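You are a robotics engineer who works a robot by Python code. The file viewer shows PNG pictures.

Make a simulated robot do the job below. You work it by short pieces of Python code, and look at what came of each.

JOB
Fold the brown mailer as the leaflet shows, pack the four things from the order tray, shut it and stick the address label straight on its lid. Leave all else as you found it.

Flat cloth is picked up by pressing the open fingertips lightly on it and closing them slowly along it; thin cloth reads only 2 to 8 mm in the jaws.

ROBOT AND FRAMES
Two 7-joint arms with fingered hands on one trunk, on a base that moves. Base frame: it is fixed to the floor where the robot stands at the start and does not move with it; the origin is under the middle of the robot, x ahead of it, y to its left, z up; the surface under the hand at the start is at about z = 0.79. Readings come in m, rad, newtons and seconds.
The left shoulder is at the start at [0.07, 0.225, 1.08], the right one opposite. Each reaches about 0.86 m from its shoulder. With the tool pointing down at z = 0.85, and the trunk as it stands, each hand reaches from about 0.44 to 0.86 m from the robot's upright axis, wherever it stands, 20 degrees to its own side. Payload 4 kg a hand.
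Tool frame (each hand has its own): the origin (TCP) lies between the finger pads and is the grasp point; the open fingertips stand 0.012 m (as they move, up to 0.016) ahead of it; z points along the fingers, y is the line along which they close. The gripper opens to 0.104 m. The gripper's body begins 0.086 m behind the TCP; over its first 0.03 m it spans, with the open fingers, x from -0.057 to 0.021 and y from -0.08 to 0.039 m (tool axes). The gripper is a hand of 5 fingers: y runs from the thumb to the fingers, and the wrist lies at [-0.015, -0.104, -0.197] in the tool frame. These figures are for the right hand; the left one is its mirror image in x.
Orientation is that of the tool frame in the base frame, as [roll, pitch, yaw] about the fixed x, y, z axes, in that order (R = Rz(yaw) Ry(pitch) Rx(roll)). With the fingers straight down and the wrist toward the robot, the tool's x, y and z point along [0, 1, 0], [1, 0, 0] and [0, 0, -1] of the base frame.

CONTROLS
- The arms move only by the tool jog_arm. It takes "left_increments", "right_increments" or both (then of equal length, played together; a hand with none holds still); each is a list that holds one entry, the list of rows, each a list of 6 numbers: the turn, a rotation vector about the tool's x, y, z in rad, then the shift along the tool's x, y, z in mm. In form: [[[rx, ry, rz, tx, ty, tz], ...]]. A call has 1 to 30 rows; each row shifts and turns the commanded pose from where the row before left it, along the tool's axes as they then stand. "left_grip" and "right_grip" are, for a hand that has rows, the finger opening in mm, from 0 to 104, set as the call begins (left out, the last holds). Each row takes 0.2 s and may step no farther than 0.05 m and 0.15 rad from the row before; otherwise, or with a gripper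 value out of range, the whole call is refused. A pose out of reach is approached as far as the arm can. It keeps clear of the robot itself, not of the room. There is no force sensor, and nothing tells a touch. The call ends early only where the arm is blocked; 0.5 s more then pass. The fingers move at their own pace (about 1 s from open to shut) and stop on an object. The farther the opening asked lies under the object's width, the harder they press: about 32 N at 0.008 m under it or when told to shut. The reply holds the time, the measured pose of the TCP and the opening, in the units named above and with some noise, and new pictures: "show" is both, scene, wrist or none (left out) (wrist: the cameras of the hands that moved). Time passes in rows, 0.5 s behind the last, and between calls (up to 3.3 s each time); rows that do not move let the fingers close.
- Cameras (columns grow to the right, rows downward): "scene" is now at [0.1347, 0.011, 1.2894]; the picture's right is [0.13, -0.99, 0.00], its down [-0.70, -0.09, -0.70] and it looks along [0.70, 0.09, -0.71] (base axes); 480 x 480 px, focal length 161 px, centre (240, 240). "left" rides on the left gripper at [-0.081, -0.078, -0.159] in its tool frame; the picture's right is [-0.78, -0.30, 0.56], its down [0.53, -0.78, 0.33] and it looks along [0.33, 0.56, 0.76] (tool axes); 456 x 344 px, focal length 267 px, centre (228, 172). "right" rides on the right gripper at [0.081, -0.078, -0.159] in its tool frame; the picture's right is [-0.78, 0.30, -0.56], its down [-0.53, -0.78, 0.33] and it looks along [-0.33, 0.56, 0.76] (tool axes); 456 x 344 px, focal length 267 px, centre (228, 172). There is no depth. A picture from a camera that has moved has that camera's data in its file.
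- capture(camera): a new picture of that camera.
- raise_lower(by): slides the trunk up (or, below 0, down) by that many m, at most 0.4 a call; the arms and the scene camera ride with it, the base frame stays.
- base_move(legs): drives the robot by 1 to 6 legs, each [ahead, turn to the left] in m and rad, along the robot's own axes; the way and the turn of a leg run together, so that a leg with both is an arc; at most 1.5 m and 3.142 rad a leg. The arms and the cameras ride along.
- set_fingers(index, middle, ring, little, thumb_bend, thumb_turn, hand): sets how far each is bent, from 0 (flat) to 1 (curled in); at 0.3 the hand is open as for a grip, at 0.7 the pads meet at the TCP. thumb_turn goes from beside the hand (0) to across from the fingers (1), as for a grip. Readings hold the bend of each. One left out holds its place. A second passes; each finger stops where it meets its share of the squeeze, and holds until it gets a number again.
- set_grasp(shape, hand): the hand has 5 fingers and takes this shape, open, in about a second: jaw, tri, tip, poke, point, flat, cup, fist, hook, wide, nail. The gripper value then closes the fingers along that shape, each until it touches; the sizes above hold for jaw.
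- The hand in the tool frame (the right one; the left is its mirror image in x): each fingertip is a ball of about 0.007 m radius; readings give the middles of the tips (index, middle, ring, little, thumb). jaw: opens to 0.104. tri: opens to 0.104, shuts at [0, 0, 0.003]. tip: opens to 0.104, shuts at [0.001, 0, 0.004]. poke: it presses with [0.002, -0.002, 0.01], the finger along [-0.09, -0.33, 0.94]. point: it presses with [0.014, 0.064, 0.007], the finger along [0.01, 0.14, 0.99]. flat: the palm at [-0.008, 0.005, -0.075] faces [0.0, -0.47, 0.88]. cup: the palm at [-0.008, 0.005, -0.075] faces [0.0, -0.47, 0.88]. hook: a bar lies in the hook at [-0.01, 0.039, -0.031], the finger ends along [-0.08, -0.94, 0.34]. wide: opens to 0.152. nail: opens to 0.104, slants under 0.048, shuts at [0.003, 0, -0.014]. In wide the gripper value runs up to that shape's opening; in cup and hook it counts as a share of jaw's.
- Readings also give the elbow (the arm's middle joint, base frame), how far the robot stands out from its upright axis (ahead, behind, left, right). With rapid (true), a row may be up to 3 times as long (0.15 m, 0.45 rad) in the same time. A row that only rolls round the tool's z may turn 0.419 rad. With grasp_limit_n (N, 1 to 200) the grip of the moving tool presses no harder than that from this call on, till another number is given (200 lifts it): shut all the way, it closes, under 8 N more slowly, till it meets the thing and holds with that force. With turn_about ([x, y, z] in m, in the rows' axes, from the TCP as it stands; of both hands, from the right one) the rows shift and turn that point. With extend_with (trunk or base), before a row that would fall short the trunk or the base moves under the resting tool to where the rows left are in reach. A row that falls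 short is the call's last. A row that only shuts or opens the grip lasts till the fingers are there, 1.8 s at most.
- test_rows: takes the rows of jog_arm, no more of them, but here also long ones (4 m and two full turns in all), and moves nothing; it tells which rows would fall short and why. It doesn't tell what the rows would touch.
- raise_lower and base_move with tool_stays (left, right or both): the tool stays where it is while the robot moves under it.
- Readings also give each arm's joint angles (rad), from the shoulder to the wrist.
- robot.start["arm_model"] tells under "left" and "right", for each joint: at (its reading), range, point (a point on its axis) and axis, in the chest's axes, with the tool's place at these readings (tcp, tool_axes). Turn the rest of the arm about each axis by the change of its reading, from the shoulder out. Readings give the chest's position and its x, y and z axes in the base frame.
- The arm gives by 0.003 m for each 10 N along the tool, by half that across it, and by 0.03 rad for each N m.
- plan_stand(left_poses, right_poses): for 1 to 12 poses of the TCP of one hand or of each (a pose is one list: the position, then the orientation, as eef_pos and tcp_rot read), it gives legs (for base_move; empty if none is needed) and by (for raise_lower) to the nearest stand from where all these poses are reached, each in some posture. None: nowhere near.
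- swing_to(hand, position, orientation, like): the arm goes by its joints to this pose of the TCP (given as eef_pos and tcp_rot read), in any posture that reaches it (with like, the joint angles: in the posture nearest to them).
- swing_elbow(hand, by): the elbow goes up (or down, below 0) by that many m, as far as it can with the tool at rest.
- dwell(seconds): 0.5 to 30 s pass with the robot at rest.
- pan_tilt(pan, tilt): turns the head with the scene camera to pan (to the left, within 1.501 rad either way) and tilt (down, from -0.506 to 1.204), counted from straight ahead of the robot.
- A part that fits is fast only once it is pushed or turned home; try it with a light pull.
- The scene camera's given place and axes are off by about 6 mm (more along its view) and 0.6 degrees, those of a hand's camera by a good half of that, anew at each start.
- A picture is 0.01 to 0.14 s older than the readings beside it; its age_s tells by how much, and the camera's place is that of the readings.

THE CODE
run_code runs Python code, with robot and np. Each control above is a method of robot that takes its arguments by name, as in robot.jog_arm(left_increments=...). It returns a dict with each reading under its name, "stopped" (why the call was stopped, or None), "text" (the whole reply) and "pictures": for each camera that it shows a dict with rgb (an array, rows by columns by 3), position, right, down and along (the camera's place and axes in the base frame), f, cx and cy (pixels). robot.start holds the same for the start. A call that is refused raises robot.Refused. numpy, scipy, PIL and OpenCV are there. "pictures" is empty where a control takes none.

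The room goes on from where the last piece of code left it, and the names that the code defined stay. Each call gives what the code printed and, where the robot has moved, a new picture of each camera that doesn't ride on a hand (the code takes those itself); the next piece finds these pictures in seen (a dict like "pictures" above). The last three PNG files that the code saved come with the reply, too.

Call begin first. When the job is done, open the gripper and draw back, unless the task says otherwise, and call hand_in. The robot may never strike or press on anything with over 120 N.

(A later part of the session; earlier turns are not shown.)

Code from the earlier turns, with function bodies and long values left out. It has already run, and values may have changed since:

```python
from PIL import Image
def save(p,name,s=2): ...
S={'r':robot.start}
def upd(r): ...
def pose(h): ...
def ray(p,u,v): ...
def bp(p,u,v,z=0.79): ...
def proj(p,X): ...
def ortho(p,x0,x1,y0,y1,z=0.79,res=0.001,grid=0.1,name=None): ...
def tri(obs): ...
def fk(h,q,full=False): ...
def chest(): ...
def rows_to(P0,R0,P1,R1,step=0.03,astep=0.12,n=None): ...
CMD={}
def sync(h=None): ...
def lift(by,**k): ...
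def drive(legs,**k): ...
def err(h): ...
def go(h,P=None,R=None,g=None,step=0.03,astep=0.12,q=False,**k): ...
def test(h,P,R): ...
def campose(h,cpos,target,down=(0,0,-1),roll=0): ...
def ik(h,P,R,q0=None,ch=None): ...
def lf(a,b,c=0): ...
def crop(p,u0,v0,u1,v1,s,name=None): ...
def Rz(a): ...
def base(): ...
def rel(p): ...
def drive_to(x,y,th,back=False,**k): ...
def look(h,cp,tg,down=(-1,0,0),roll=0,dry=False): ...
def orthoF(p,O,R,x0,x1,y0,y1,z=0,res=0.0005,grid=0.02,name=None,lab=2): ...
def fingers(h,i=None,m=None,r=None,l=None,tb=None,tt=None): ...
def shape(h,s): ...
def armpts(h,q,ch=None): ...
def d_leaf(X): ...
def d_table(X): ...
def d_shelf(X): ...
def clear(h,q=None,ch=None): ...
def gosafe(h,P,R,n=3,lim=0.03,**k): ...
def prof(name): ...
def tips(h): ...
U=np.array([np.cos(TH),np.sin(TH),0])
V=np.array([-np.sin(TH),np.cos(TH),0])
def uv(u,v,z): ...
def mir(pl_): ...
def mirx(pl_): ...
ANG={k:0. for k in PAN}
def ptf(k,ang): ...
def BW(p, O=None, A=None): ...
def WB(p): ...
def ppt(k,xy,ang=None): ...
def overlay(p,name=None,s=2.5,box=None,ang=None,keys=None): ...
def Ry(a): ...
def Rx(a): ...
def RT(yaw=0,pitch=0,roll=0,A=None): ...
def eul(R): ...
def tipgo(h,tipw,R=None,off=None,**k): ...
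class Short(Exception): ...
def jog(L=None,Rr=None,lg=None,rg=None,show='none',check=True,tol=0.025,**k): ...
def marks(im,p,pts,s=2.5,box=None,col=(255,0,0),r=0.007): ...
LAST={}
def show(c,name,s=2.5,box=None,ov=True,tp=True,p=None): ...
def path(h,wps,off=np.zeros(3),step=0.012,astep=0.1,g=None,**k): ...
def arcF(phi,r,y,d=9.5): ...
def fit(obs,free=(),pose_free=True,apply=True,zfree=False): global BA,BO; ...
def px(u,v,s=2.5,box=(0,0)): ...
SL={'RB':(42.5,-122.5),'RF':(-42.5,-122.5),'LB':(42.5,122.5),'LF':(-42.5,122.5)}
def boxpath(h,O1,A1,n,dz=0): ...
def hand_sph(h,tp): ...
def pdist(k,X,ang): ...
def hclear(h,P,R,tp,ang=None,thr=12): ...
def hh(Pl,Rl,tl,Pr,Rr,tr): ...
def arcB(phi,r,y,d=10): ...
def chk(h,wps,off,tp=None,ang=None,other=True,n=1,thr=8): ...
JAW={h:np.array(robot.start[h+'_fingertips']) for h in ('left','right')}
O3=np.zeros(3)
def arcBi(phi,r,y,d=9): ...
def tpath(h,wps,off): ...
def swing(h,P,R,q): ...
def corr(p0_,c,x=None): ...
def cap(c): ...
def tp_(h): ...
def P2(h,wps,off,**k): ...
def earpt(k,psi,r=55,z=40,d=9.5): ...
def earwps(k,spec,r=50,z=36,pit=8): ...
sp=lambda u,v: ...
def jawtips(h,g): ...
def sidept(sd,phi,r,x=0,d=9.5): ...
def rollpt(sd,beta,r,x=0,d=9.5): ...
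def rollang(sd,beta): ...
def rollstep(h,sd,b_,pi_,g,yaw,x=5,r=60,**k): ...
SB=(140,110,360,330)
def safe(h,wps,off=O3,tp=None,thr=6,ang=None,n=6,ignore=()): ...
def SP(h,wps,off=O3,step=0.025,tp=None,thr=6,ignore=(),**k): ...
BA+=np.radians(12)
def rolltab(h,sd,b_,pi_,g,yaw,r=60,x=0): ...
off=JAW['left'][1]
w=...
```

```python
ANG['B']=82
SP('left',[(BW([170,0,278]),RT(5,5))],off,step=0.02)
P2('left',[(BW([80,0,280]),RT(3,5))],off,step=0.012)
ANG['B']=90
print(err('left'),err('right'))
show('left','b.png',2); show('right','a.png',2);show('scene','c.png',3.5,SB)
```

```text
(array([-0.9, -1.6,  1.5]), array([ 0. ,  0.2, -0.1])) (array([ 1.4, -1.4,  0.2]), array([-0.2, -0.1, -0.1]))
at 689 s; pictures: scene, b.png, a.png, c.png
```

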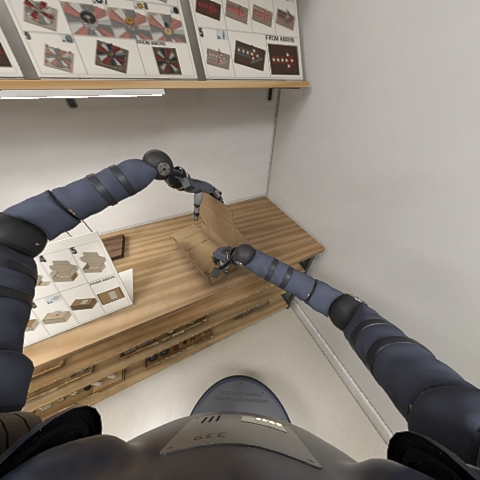

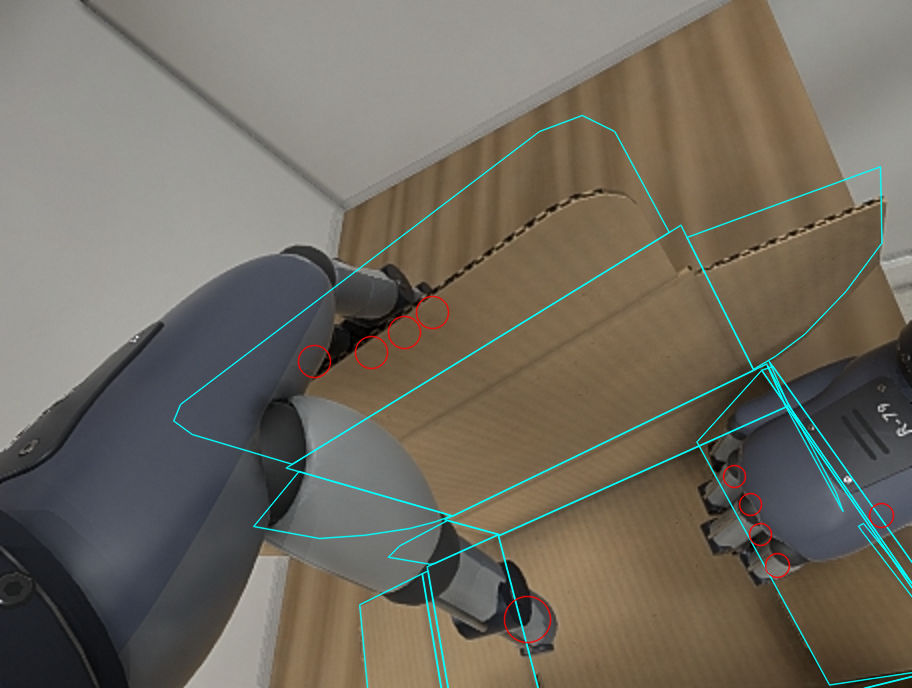

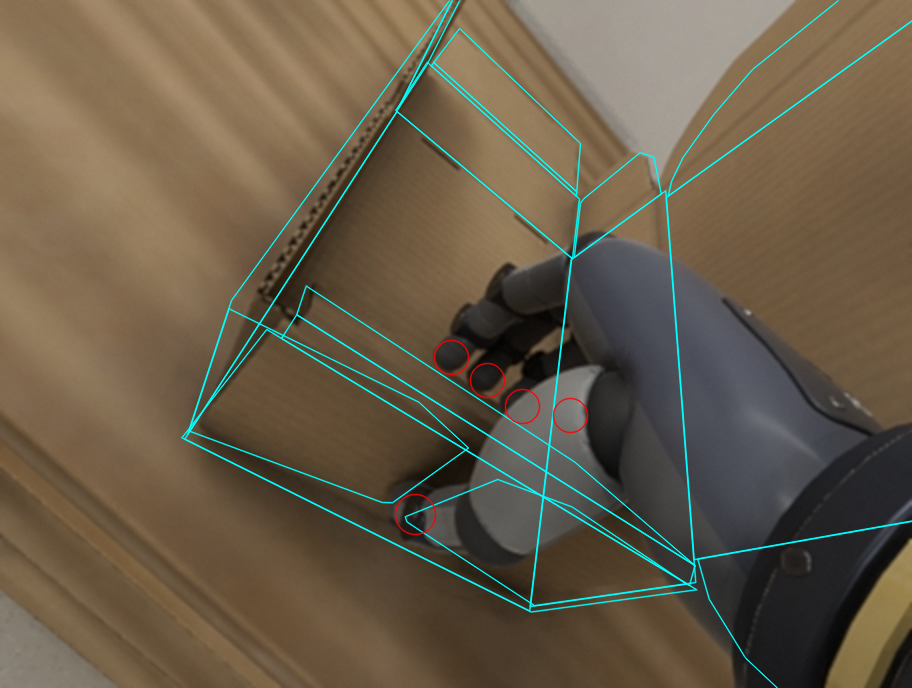

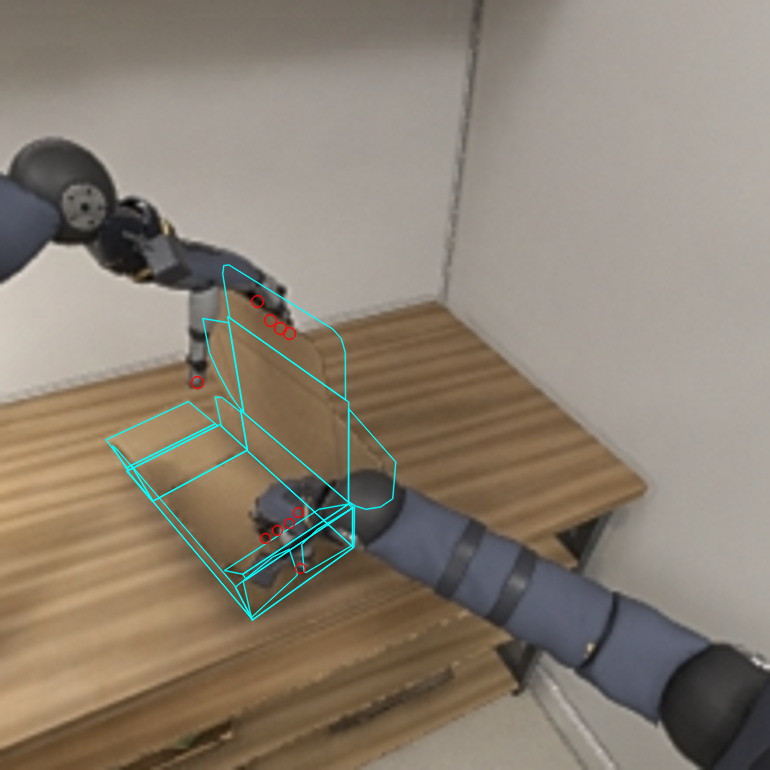

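```python
BO=BW([2,3,0])
for b_,pi_,g in [(-55,6,42),(-66,4,32),(-78,1,20)]:
    rollstep('right','R',b_,pi_,g,90,x=0)
    if err('right')[0][2]>6: break
show('left','b.png',2); show('right','a.png',2);show('scene','c.png',3.5,SB)
```

```text
-55 [[   2.  -78.   41.]
 [ -10. -125.   38.]] (array([ 1.9, -0.9,  0.7]), array([-0.3, -0. , -0.1])) 0.0364
-66 [[   1.  -89.   33.]
 [  -9. -123.   32.]] (array([ 1.6, -0.6, -1.1]), array([ 0. , -0.4, -0.2])) 0.0255
-78 [[  -0.  -99.   28.]
 [ -11. -120.   30.]] (array([2.3, 0.8, 0.1]), array([-0. , -0.1,  0.1])) 0.02
at 692 s; pictures: scene, b.png, a.png, c.png
```

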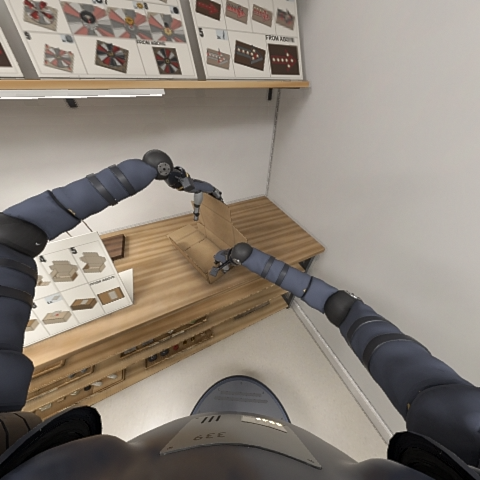

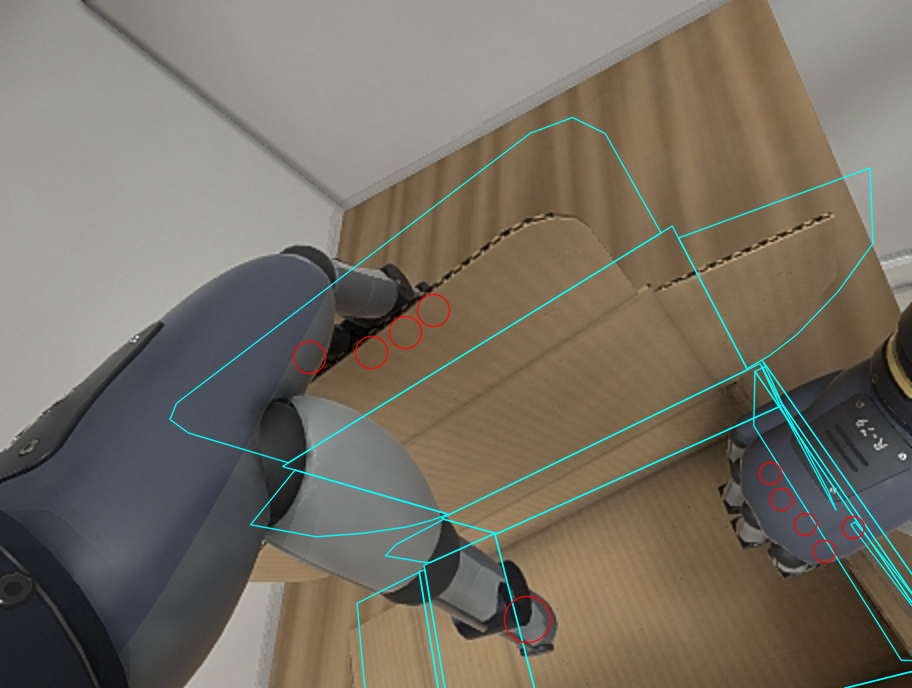

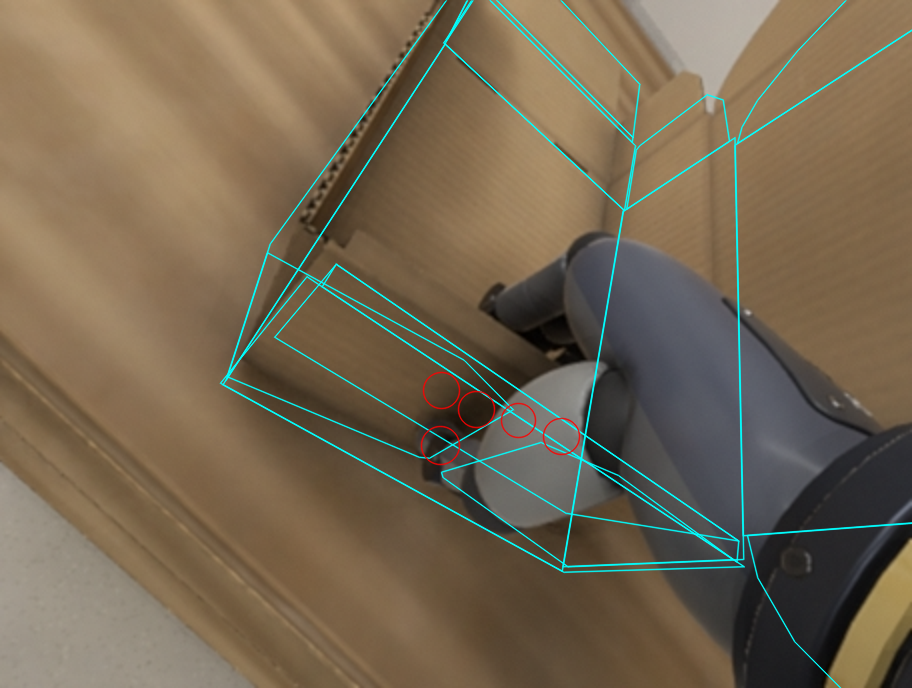

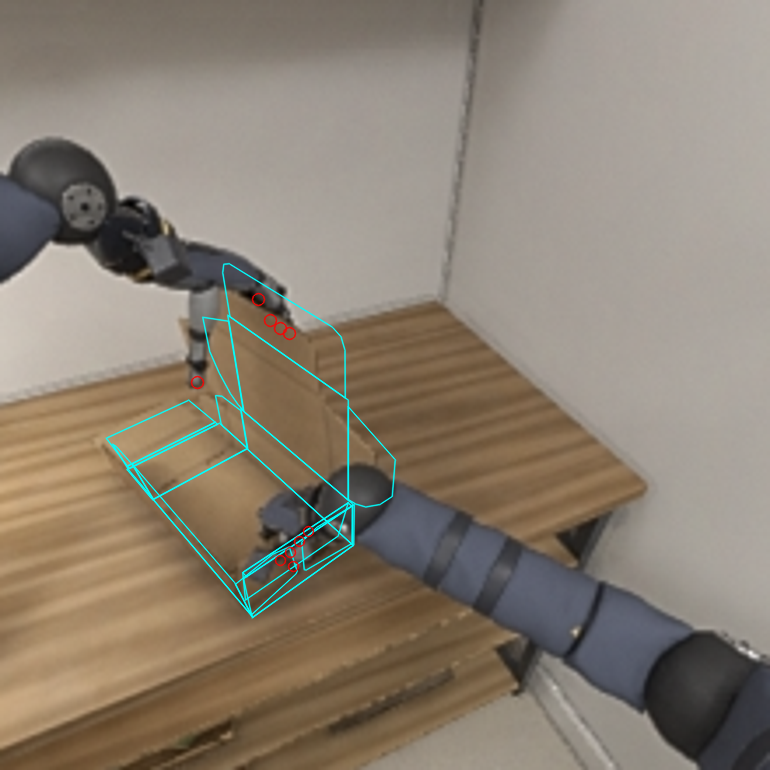

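```python
go('right',g=0); upd(robot.dwell(seconds=0.8))
print(WB(tips('right')).round(1),S['r']['right_gripper_width'],err('right'))
show('left','b.png',4,(300,140,456,344),ov=False); show('right','a.png',2,ov=False);show('scene','c.png',3.5,SB)
```

```text
right at [ 0.6296 -0.4772  0.8223] err [ 1.7 -1.1 -0.6] [-0.1 -0.2  0.1] w 0.0138
[[ -14.2 -102.8   26.3]
 [   1.7 -101.1   26.4]
 [  17.1 -100.    30.6]
 [  31.5 -101.3   41.3]
 [  -9.5 -120.8   29.2]] 0.0136 (array([ 1.4, -0.8, -0.5]), array([ 0. , -0.2,  0.3]))
at 694 s; pictures: scene, b.png, a.png, c.png
```

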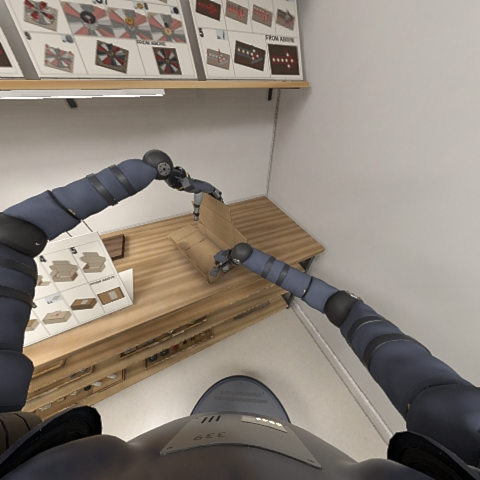

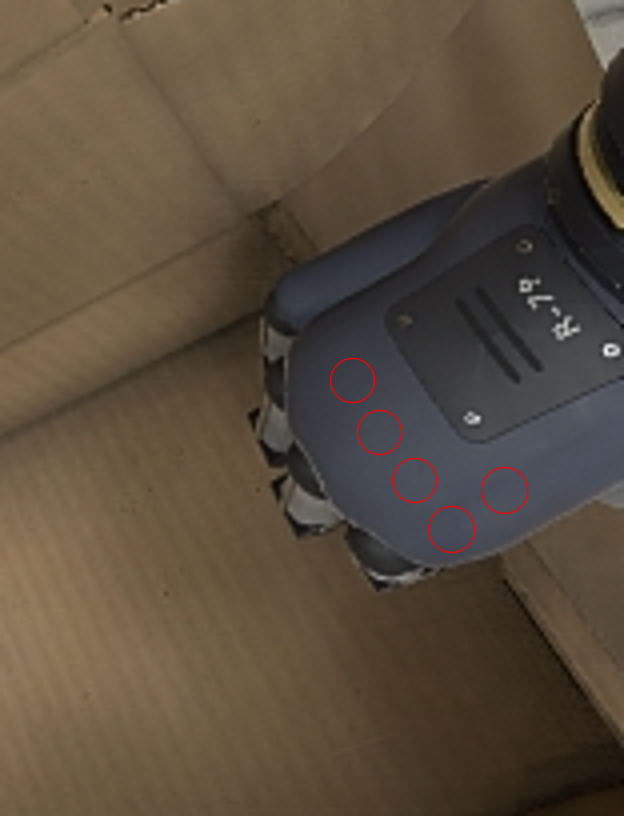

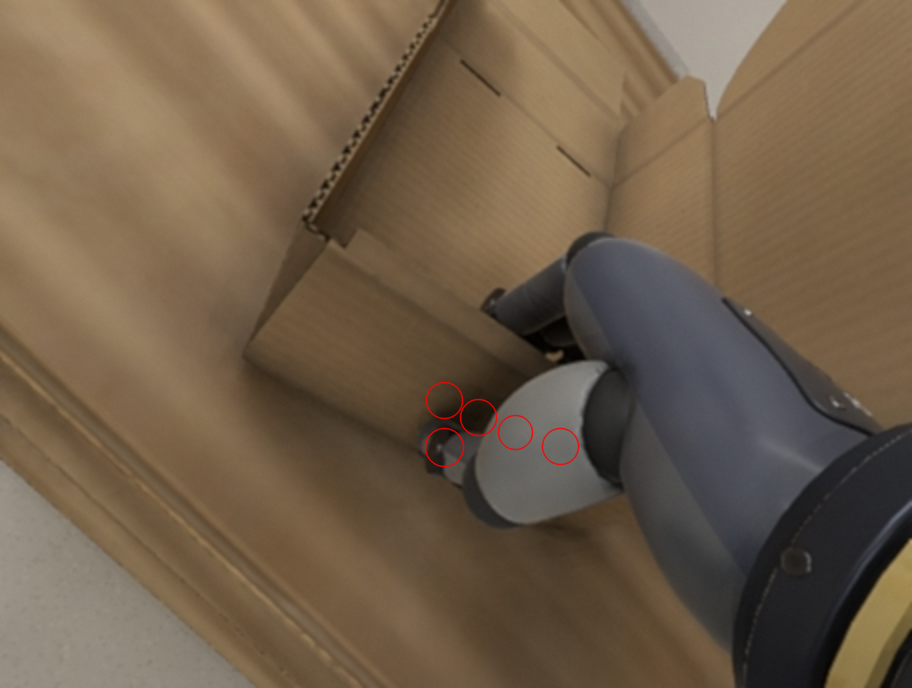

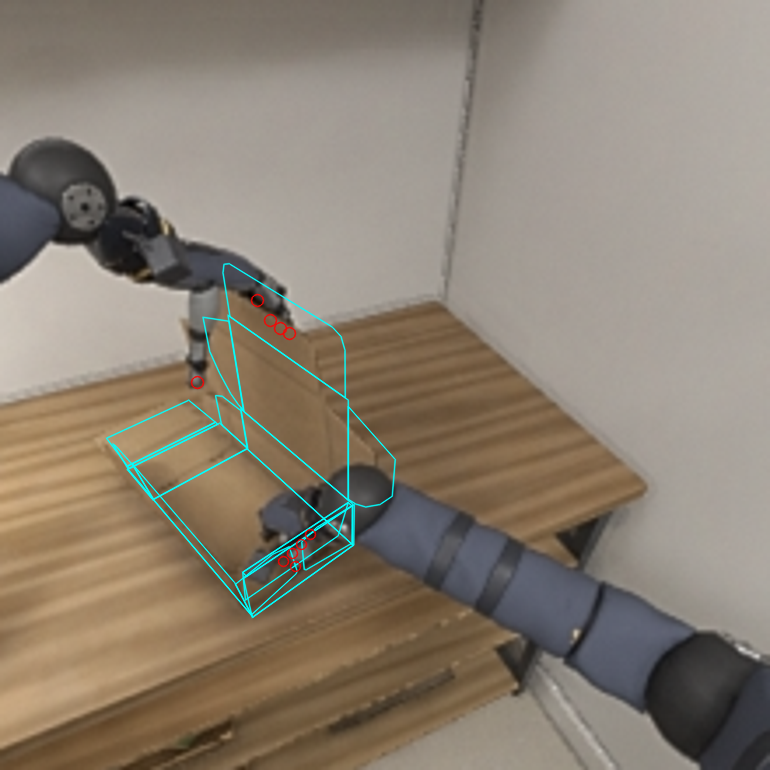

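```python
P2('left',[(BW([150,0,282]),RT(3,5)),(BW([160,10,360]),RT(3,5))],off,step=0.015)
go('right',g=45); upd(robot.dwell(seconds=0.6))
P2('left',[(BW([0,60,360]),RT(-20,5))],off,step=0.03)
show('left','b.png',2); show('right','a.png',2,ov=False);show('scene','c.png',3.5,SB)
```

```text
right at [ 0.6293 -0.4769  0.8224] err [ 1.4 -0.8 -0.5] [-0.1 -0.2 -0.1] w 0.0461
at 701 s; pictures: scene, b.png, a.png, c.png
```

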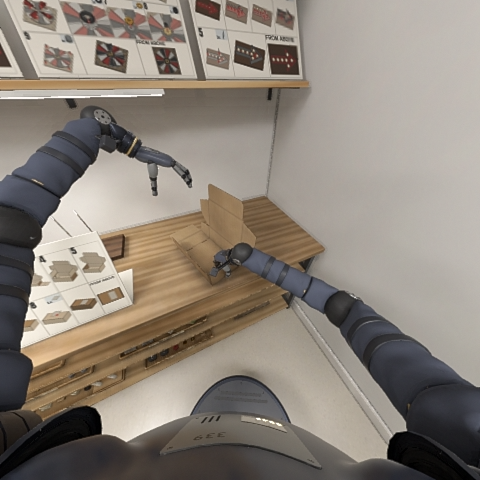

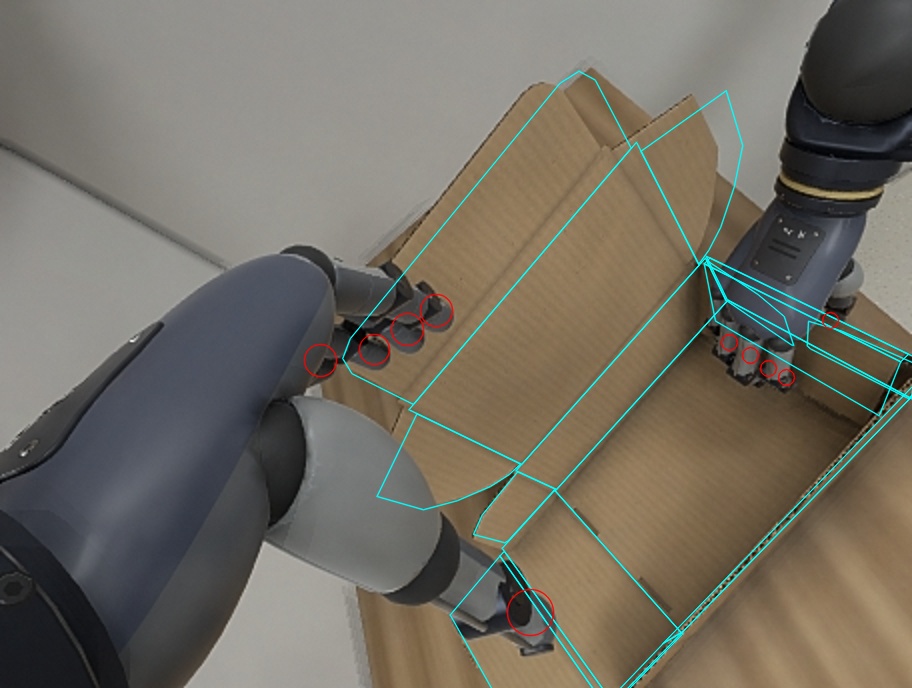

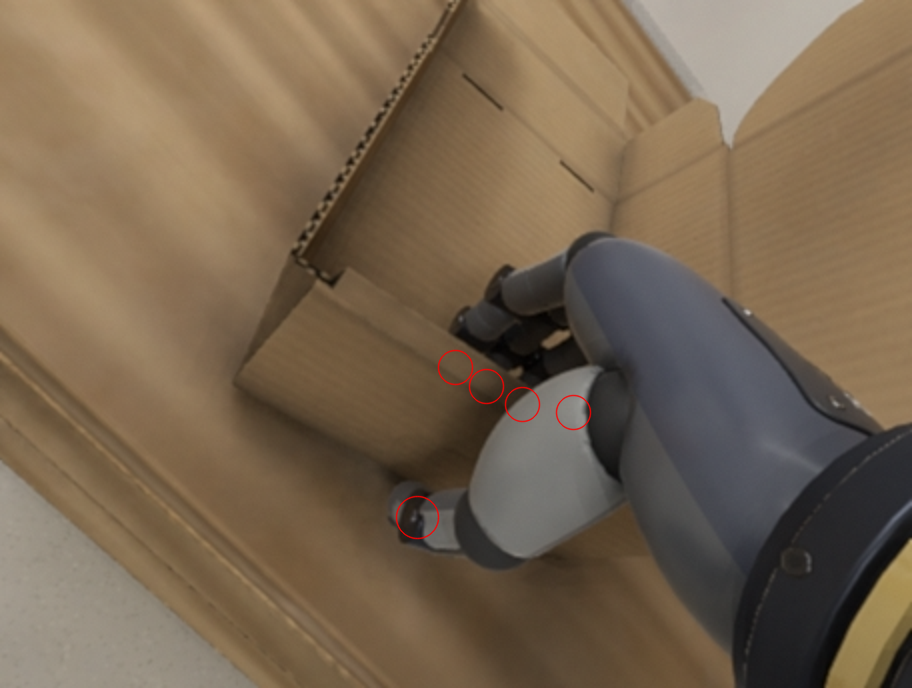

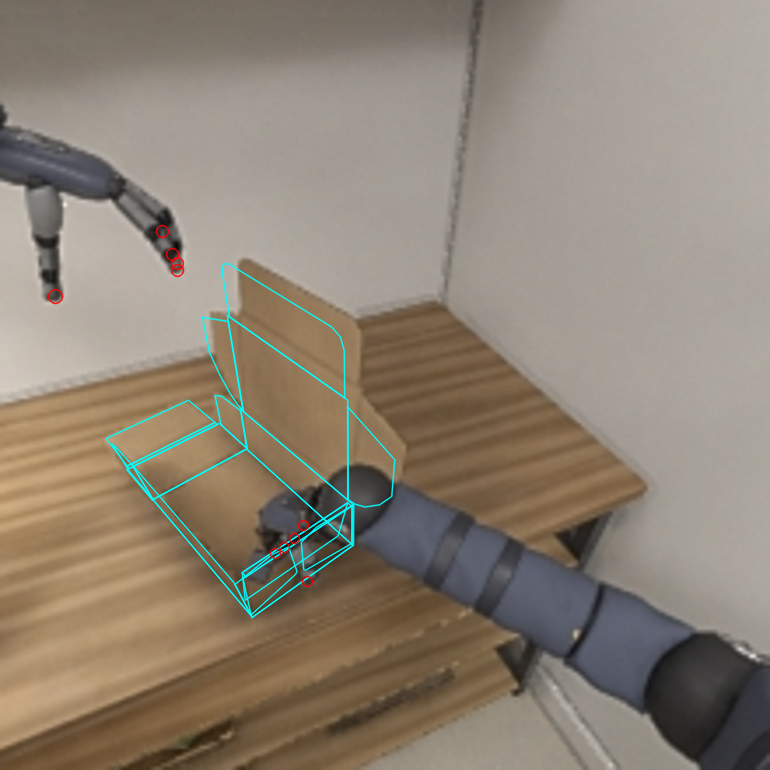

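```python
ANG.update(rollang('R',-90)); ANG.update(B=86,F=88,FR=90,BR=90)
go('right',g=70)
P,R=CMD['right']; go('right',P+[0,0,0.12],step=0.02)
go('right',BW([-20,-230,200]),step=0.03)
show('left','b.png',2); show('left','a.png',5,(320,110,456,260),ov=False,p=LAST['left']);show('right','c.png',2)
```

```text
right at [ 0.6292 -0.477   0.8223] err [ 1.3 -0.9 -0.6] [-0.2 -0.2 -0.1] w 0.0676
right at [ 0.6284 -0.4759  0.942 ] err [ 0.5  0.2 -0.9] [-0.1 -0.2 -0.1] w 0.0679
right at [ 0.5331 -0.5375  0.9921] err [ 1.5 -0.2 -0.9] [-0.1 -0.2 -0.1] w 0.0679
at 706 s; pictures: scene, b.png, a.png, c.png
```

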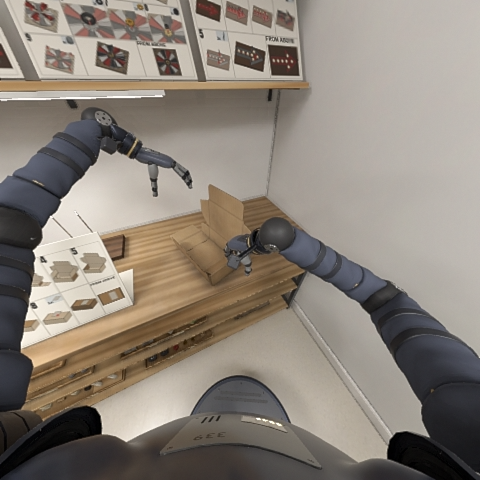

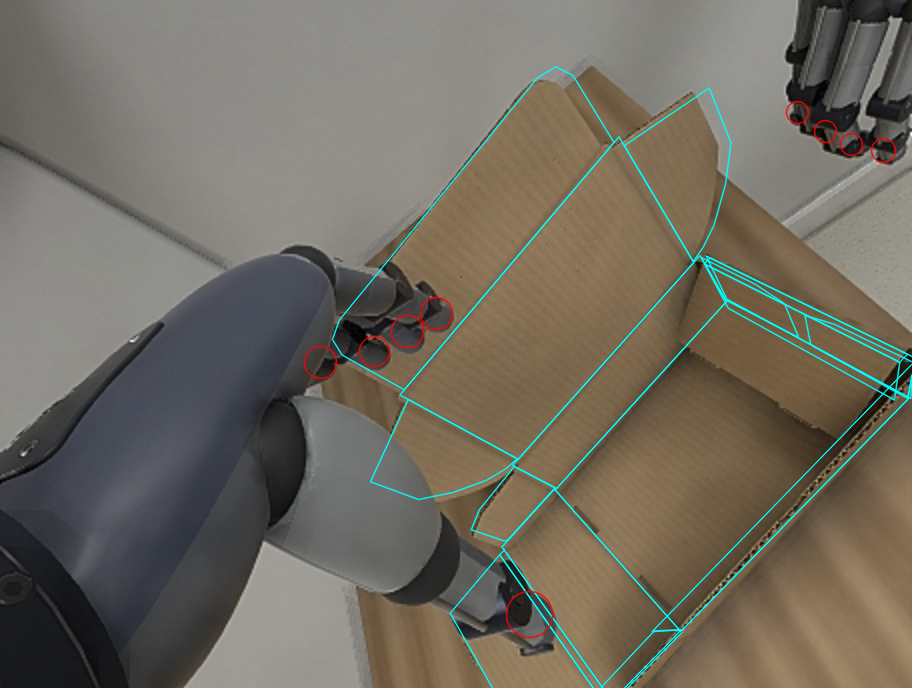

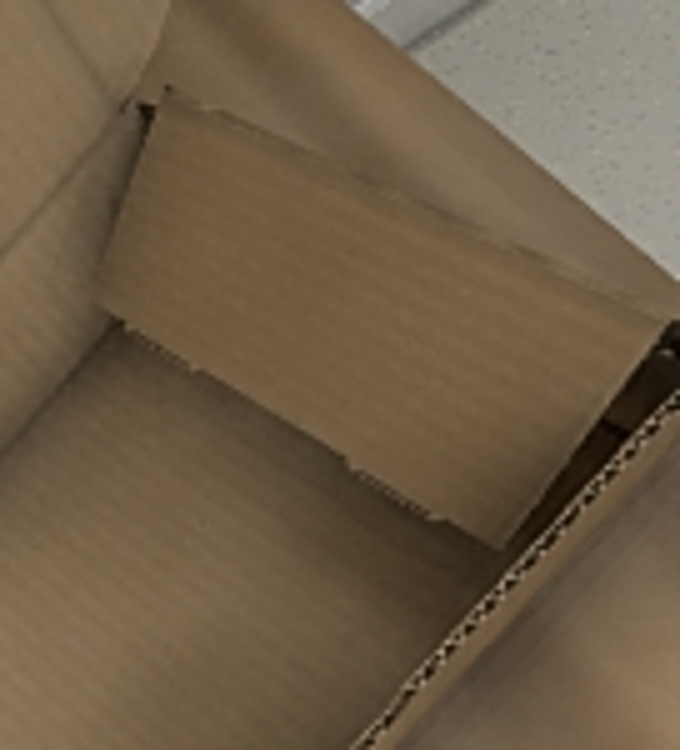

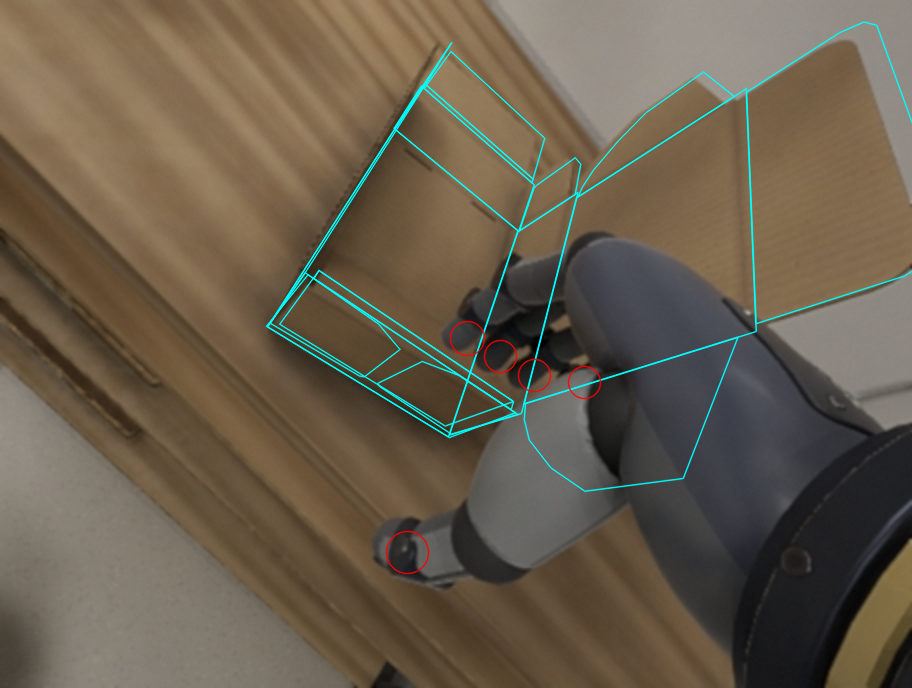

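```python
ANG.update(rollang('R',-48))
tg=BW([0,-115,20])
for cp in ([-60,120,230],[-100,100,220],[-20,130,220],[-60,60,240]):
  for roll in (-0.8,-0.4,0,0.4,0.8):
    P,R=campose('left',BW(cp),tg,down=(0,0,-1),roll=roll)
    q,e1,e2=ik('left',P,R)
    print(cp,roll,WB(P).round(),round(e1,3),round(e2,2),hclear('left',P,R,tp_('left'),thr=25),min(clear('left',q).items(),key=lambda x:x[1][0]))
```

```text
[-60, 120, 230] -0.8 [-54. -13.  87.] 0.045 0.22 {'F': (12, 'thumb')} ('table', (0.098, 'hand'))
[-60, 120, 230] -0.4 [-45.  -4.  81.] 0.054 0.27 {'F': (-8, 'thumb')} ('table', (0.111, 'hand'))
[-60, 120, 230] 0 [-32.   1.  78.] 0.055 0.28 {'F': (13, 'thumb')} ('table', (0.122, 'hand'))
[-60, 120, 230] 0.4 [-19.   4.  79.] 0.048 0.26 {'WL': (17, 'wrist')} ('table', (0.131, 'hand'))
[-60, 120, 230] 0.8 [-6.  2. 85.] 0.036 0.2 {'lid': (17, 'wrist'), 'WL': (17, 'wrist'), 'T': (19, 'wrist')} ('table', (0.139, 'hand'))
[-100, 100, 220] -0.8 [-69. -31.  79.] 0.024 0.12 {'F': (-3, 'palm'), 'FL': (10, 'wrist')} ('table', (0.077, 'hand'))
[-100, 100, 220] -0.4 [-61. -21.  72.] 0.034 0.17 {'F': (1, 'thumb'), 'FL': (23, 'wrist')} ('table', (0.091, 'hand'))
[-100, 100, 220] 0 [-50. -13.  70.] 0.037 0.19 {'F': (-9, 'thumb')} ('table', (0.105, 'hand'))
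[-100, 100, 220] 0.4 [-37.  -8.  71.] 0.033 0.18 {'F': (16, 'thumb')} ('table', (0.117, 'hand'))
[-100, 100, 220] 0.8 [-24.  -7.  76.] 0.023 0.12 {} ('table', (0.127, 'hand'))
[-20, 130, 220] -0.8 [-36.  -6.  81.] 0.066 0.33 {'F': (-5, 'thumb')} ('table', (0.103, 'hand'))
[-20, 130, 220] -0.4 [-26.   0.  75.] 0.073 0.37 {'F': (12, 'thumb'), 'B': (15, 'lit'), 'lid': (15, 'lit'), 'WL': (16, 'wrist')} ('table', (0.114, 'hand'))
[-20, 130, 220] 0 [-12.   4.  72.] 0.071 0.37 {'B': (16, 'lit'), 'lid': (3, 'lit'), 'WL': (-14, 'wrist')} ('table', (0.123, 'hand'))
[-20, 130, 220] 0.4 [ 2.  4. 73.] 0.062 0.33 {'lid': (-12, 'wrist'), 'WL': (-30, 'wrist'), 'T': (13, 'wrist')} ('table', (0.13, 'hand'))
[-20, 130, 220] 0.8 [14.  0. 79.] 0.049 0.26 {'lid': (-24, 'wrist'), 'WL': (-25, 'wrist'), 'T': (-20, 'wrist')} ('table', (0.137, 'hand'))
[-60, 60, 240] -0.8 [-51. -49.  79.] 0.017 0.09 {'F': (10, 'thumb'), 'R2': (11, 'ring')} ('table', (0.084, 'hand'))
[-60, 60, 240] -0.4 [-43. -39.  73.] 0.028 0.14 {'F': (-9, 'thumb'), 'R2': (11, 'mid')} ('table', (0.097, 'hand'))
[-60, 60, 240] 0 [-31. -32.  71.] 0.031 0.16 {'F': (10, 'thumb'), 'R2': (10, 'mid')} ('table', (0.108, 'hand'))
[-60, 60, 240] 0.4 [-18. -29.  72.] 0.027 0.14 {'R2': (8, 'mid'), 'lid': (22, 'wrist'), 'WL': (22, 'wrist'), 'T': (23, 'wrist')} ('table', (0.118, 'hand'))
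[-60, 60, 240] 0.8 [ -4. -30.  76.] 0.017 0.09 {'R1': (24, 'mid'), 'R2': (6, 'mid'), 'lid': (16, 'wrist'), 'T': (14, 'wrist')} ('table', (0.127, 'hand'))
at 706 s; pictures: none, as the robot has not moved
```

```python
SP('left',[(BW([-30,70,170]),RT(-25,10))],O3,step=0.03)
upd(robot.dwell(seconds=0.5))
show('left','b.png',2); show('left','a.png',4,(230,90,456,300),ov=False,p=LAST['left'])
print(WB(LAST['left']['position']),SL)
```

```text
[-158.7257   40.7036  311.2   ] {'RB': (42.5, -122.5), 'RF': (-42.5, -122.5), 'LB': (42.5, 122.5), 'LF': (-42.5, 122.5)}
at 708 s; pictures: scene, b.png, a.png
```

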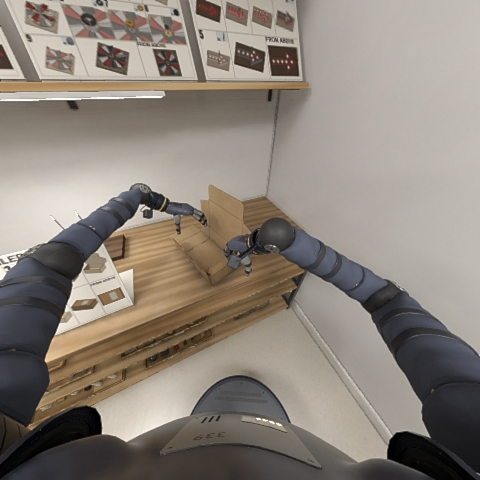

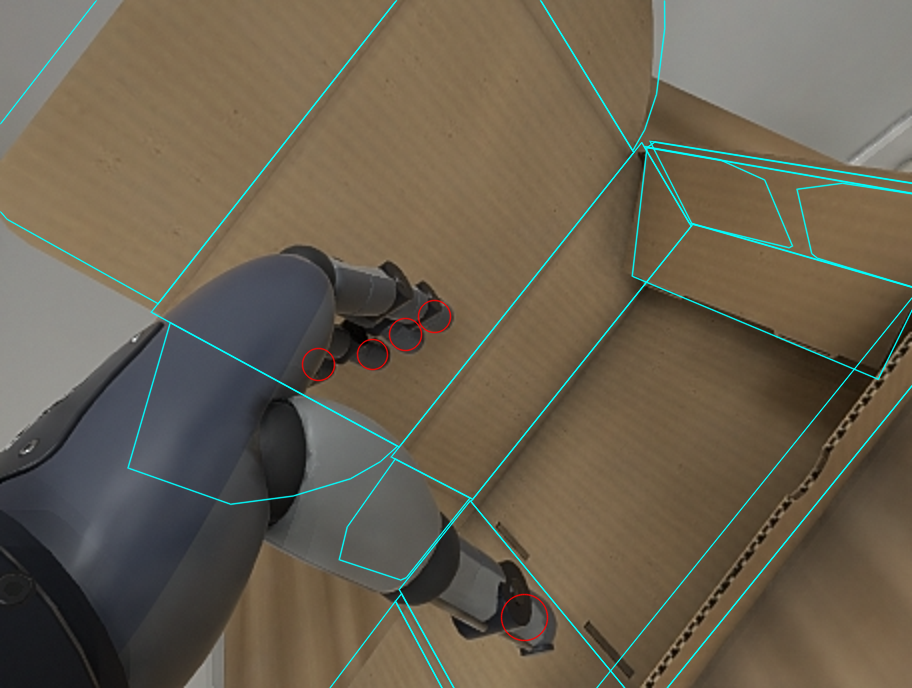

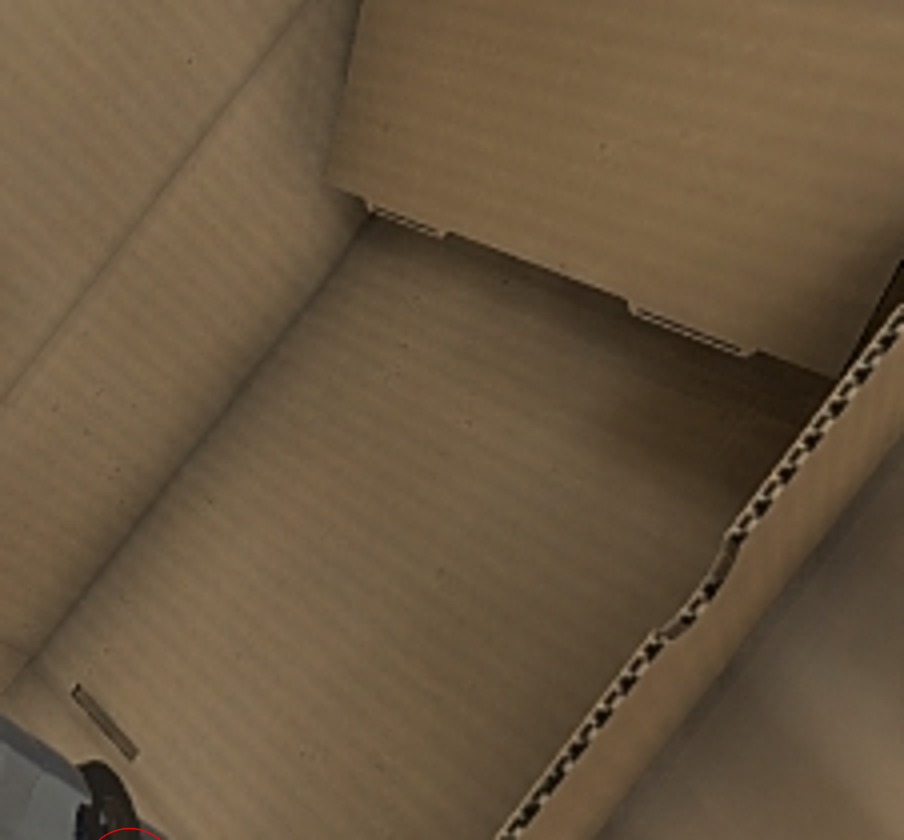

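```python
p=LAST['left']; B4=(230,90)
obs=[(p,'base',(59,122.5),px(75,688,4,B4)),(p,'base',(26,122.5),px(135,757,4,B4)),(p,'base',(-26,122.5),px(588,623,2)),(p,'base',(-59,122.5),px(630,677,2)),
     (p,'R2',(76,-301),px(325,185,4,B4)),(p,'R2',(58,-304),px(368,207,4,B4)),(p,'R2',(27,-304),px(443,237,4,B4)),(p,'R2',(-27,-304),px(632,313,4,B4)),(p,'R2',(-58,-304),px(750,356,4,B4)),
     (p,'base',((82,-128),(82,128)),px(368,215,4,B4)),(p,'base',((82,-128),(82,128)),px(100,575,4,B4)),
     (p,'F',((-165.5,-126),(-165.5,126)),px(850,378,4,B4)),(p,'F',((-165.5,-126),(-165.5,126)),px(550,780,4,B4)),
     (p,'R1',(79,-218),px(645,150,2)),(p,'lid',(165.5,-118),px(632,150,2))]
fit(obs,free=('F','R2','R1','B'))
print(BO@U,BO@V,np.degrees(BA)); show('left','b.png',2,p=p)
```

```text
shift [-2.6  2.5  2.   0. ] {'F': np.float64(83.9), 'R2': np.float64(103.8), 'R1': np.float64(28.7), 'B': np.float64(86.8)} res [ 0.2  0.6  0.5  0.1 -0.6 -0.1  1.3 -1.9  0.6  0.8  0.1  1.5  1.8  1.9 -1.7 -0.4  0.3  0.9 -0.5 -1.2 -0.1  0.1 -0.4 -4.2 -0.3  2.7]
0.5358152424202174 -0.6401692795882898 -51.26937448026653
at 708 s; pictures: b.png
```

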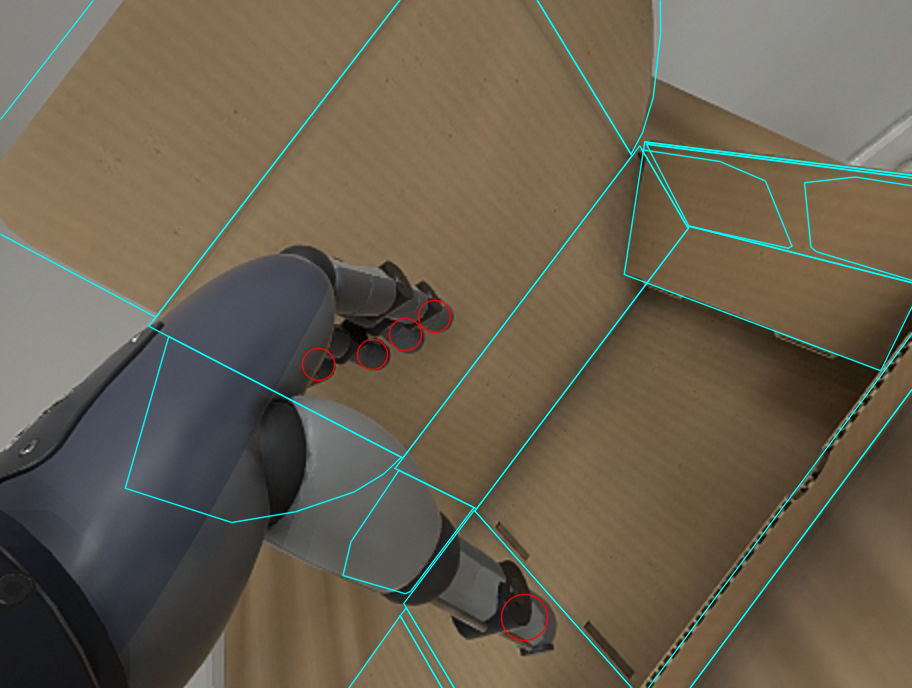

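```python
SP('left',[(BW([-40,75,150]),RT(-42,12))],O3,step=0.03)
tp=jawtips('right',68)
SP('right',[(BW([0,-68,135]),RT(90,8)),(BW([0,-68,75]),RT(90,8))],tp[1],step=0.025,tp=tp,thr=2)
for b_,pi_,g in [(-45,8,50),(-55,6,42),(-66,4,32)]:
    rollstep('right','R',b_,pi_,g,90,x=5,r=64)
    if err('right')[0][2]>6: break
show('left','b.png',2); show('right','a.png',2)
```

```text
-45 [[   4.  -70.   44.]
 [  -7. -137.   36.]] (array([-1.1, -0.7, -1.9]), array([-0.2, -0. , -0. ])) 0.0515
-55 [[   4.  -78.   37.]
 [  -7. -133.   32.]] (array([-0.5, -0.3, -0.5]), array([-0.3,  0.1,  0.1])) 0.0393
-66 [[   5.  -91.   30.]
 [  -7. -120.   29.]] (array([ 0.2, -0.4,  0.2]), array([-0.3, -0. , -0.2])) 0.0252
at 715 s; pictures: scene, b.png, a.png
```

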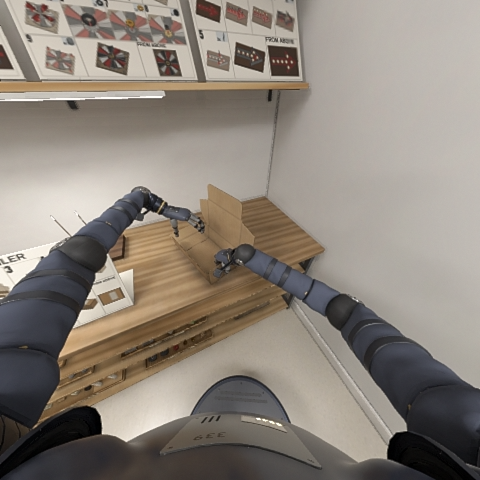

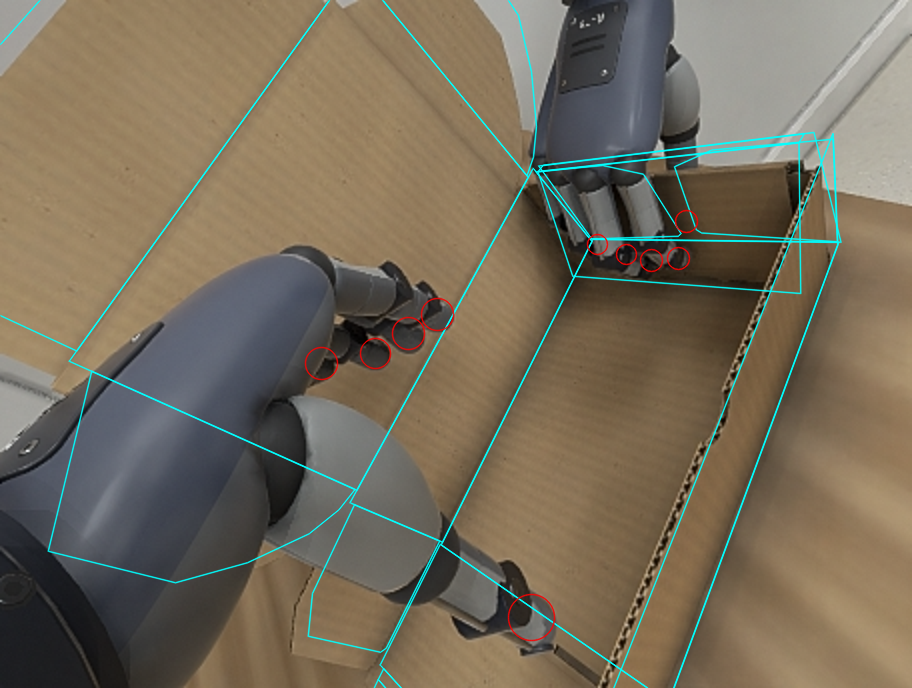

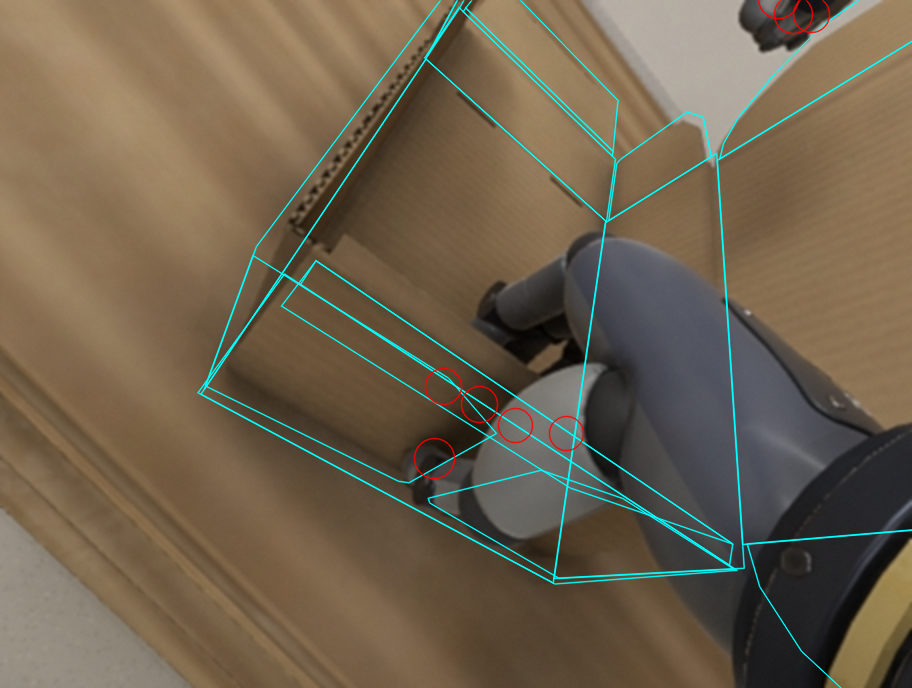

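```python
def bright(im,g=0.6): return (255*(im/255.)**g).astype(np.uint8)
def zoom(c,name,box,s,g=0.65,p=None,tp=False):
    im=bright(show(c,None,s,box,ov=False,tp=tp,p=p),g); Image.fromarray(im).save(name); return im
zoom('left','a.png',(250,60,430,180),5,p=LAST['left'])
tp=jawtips('right',20)
path('right',[(BW([3,-114,17]),RT(90,0))],O3,step=0.006,astep=0.04,g=0); upd(robot.dwell(seconds=0.8))
print(WB(tips('right')).round(1),S['r']['right_gripper_width'],err('right'))
zoom('left','b.png',(250,60,430,180),5); show('right','c.png',2,ov=False)
print(S['r']['text'])
```

```text
[[  -7.   -97.8   26.4]
 [   9.4  -96.4   26.2]
 [  25.6  -98.1   27.7]
 [  41.3  -96.2   39.9]
 [  -2.2 -115.3   27.6]] 0.0154 (array([ 0.2,  5.8, 10.7]), array([ 0.7, -0.7,  0.7]))
time_s: 716.4
left_eef_pos: [0.7573, -0.3375, 0.9445]
left_tcp_rot: [2.932, 0.001, -0.059]
left_gripper_width: 0.1013
left_shape: jaw
left_bend: [0.32, 0.3, 0.3, 0.32, 0.3, 0.97]
left_fingertips: [[-0.0059, 0.0582, 0.0032], [0.0105, 0.06, 0.004], [0.0275, 0.0593, 0.0009], [0.0422, 0.056, -0.0179], [-0.0006, -0.0596, 0.0022]]
left_joint angles: [1.307, 0.524, -1.143, 0.555, 2.059, -1.497, -1.559]
left_elbow: [0.4724, -0.1766, 1.1348]
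right_eef_pos: [0.6385, -0.4811, 0.8207]
right_tcp_rot: [3.124, -0.002, 2.259]
right_gripper_width: 0.0154
right_shape: jaw
right_bend: [0.68, 0.68, 0.67, 0.66, 0.66, 1.0]
right_fingertips: [[0.0054, 0.0124, 0.0015], [-0.011, 0.0136, 0.0017], [-0.0272, 0.0118, 0.0002], [-0.0429, 0.0137, -0.012], [0.0009, -0.0051, 0.0]]
right_joint angles: [0.878, 0.147, -1.152, 1.363, 0.689, -1.019, 0.248]
right_elbow: [0.361, -0.7948, 1.0025]
trunk travel left (down, up): [-0.697, 0.243]
robot x, y, heading: [0.0723, -0.5006, -0.129]
stands out: [0.722, 0.27, 0.453, 0.329]
chest position: [0.0683, -0.4988, 1.2027]
chest axes: [[0.9914, -0.131, 0.002], [0.131, 0.9914, -0.0005], [-0.0019, 0.0007, 1.0]]
head pan, tilt: [0.051, 0.75]
at 716 s; pictures: scene, a.png, b.png, c.png
```

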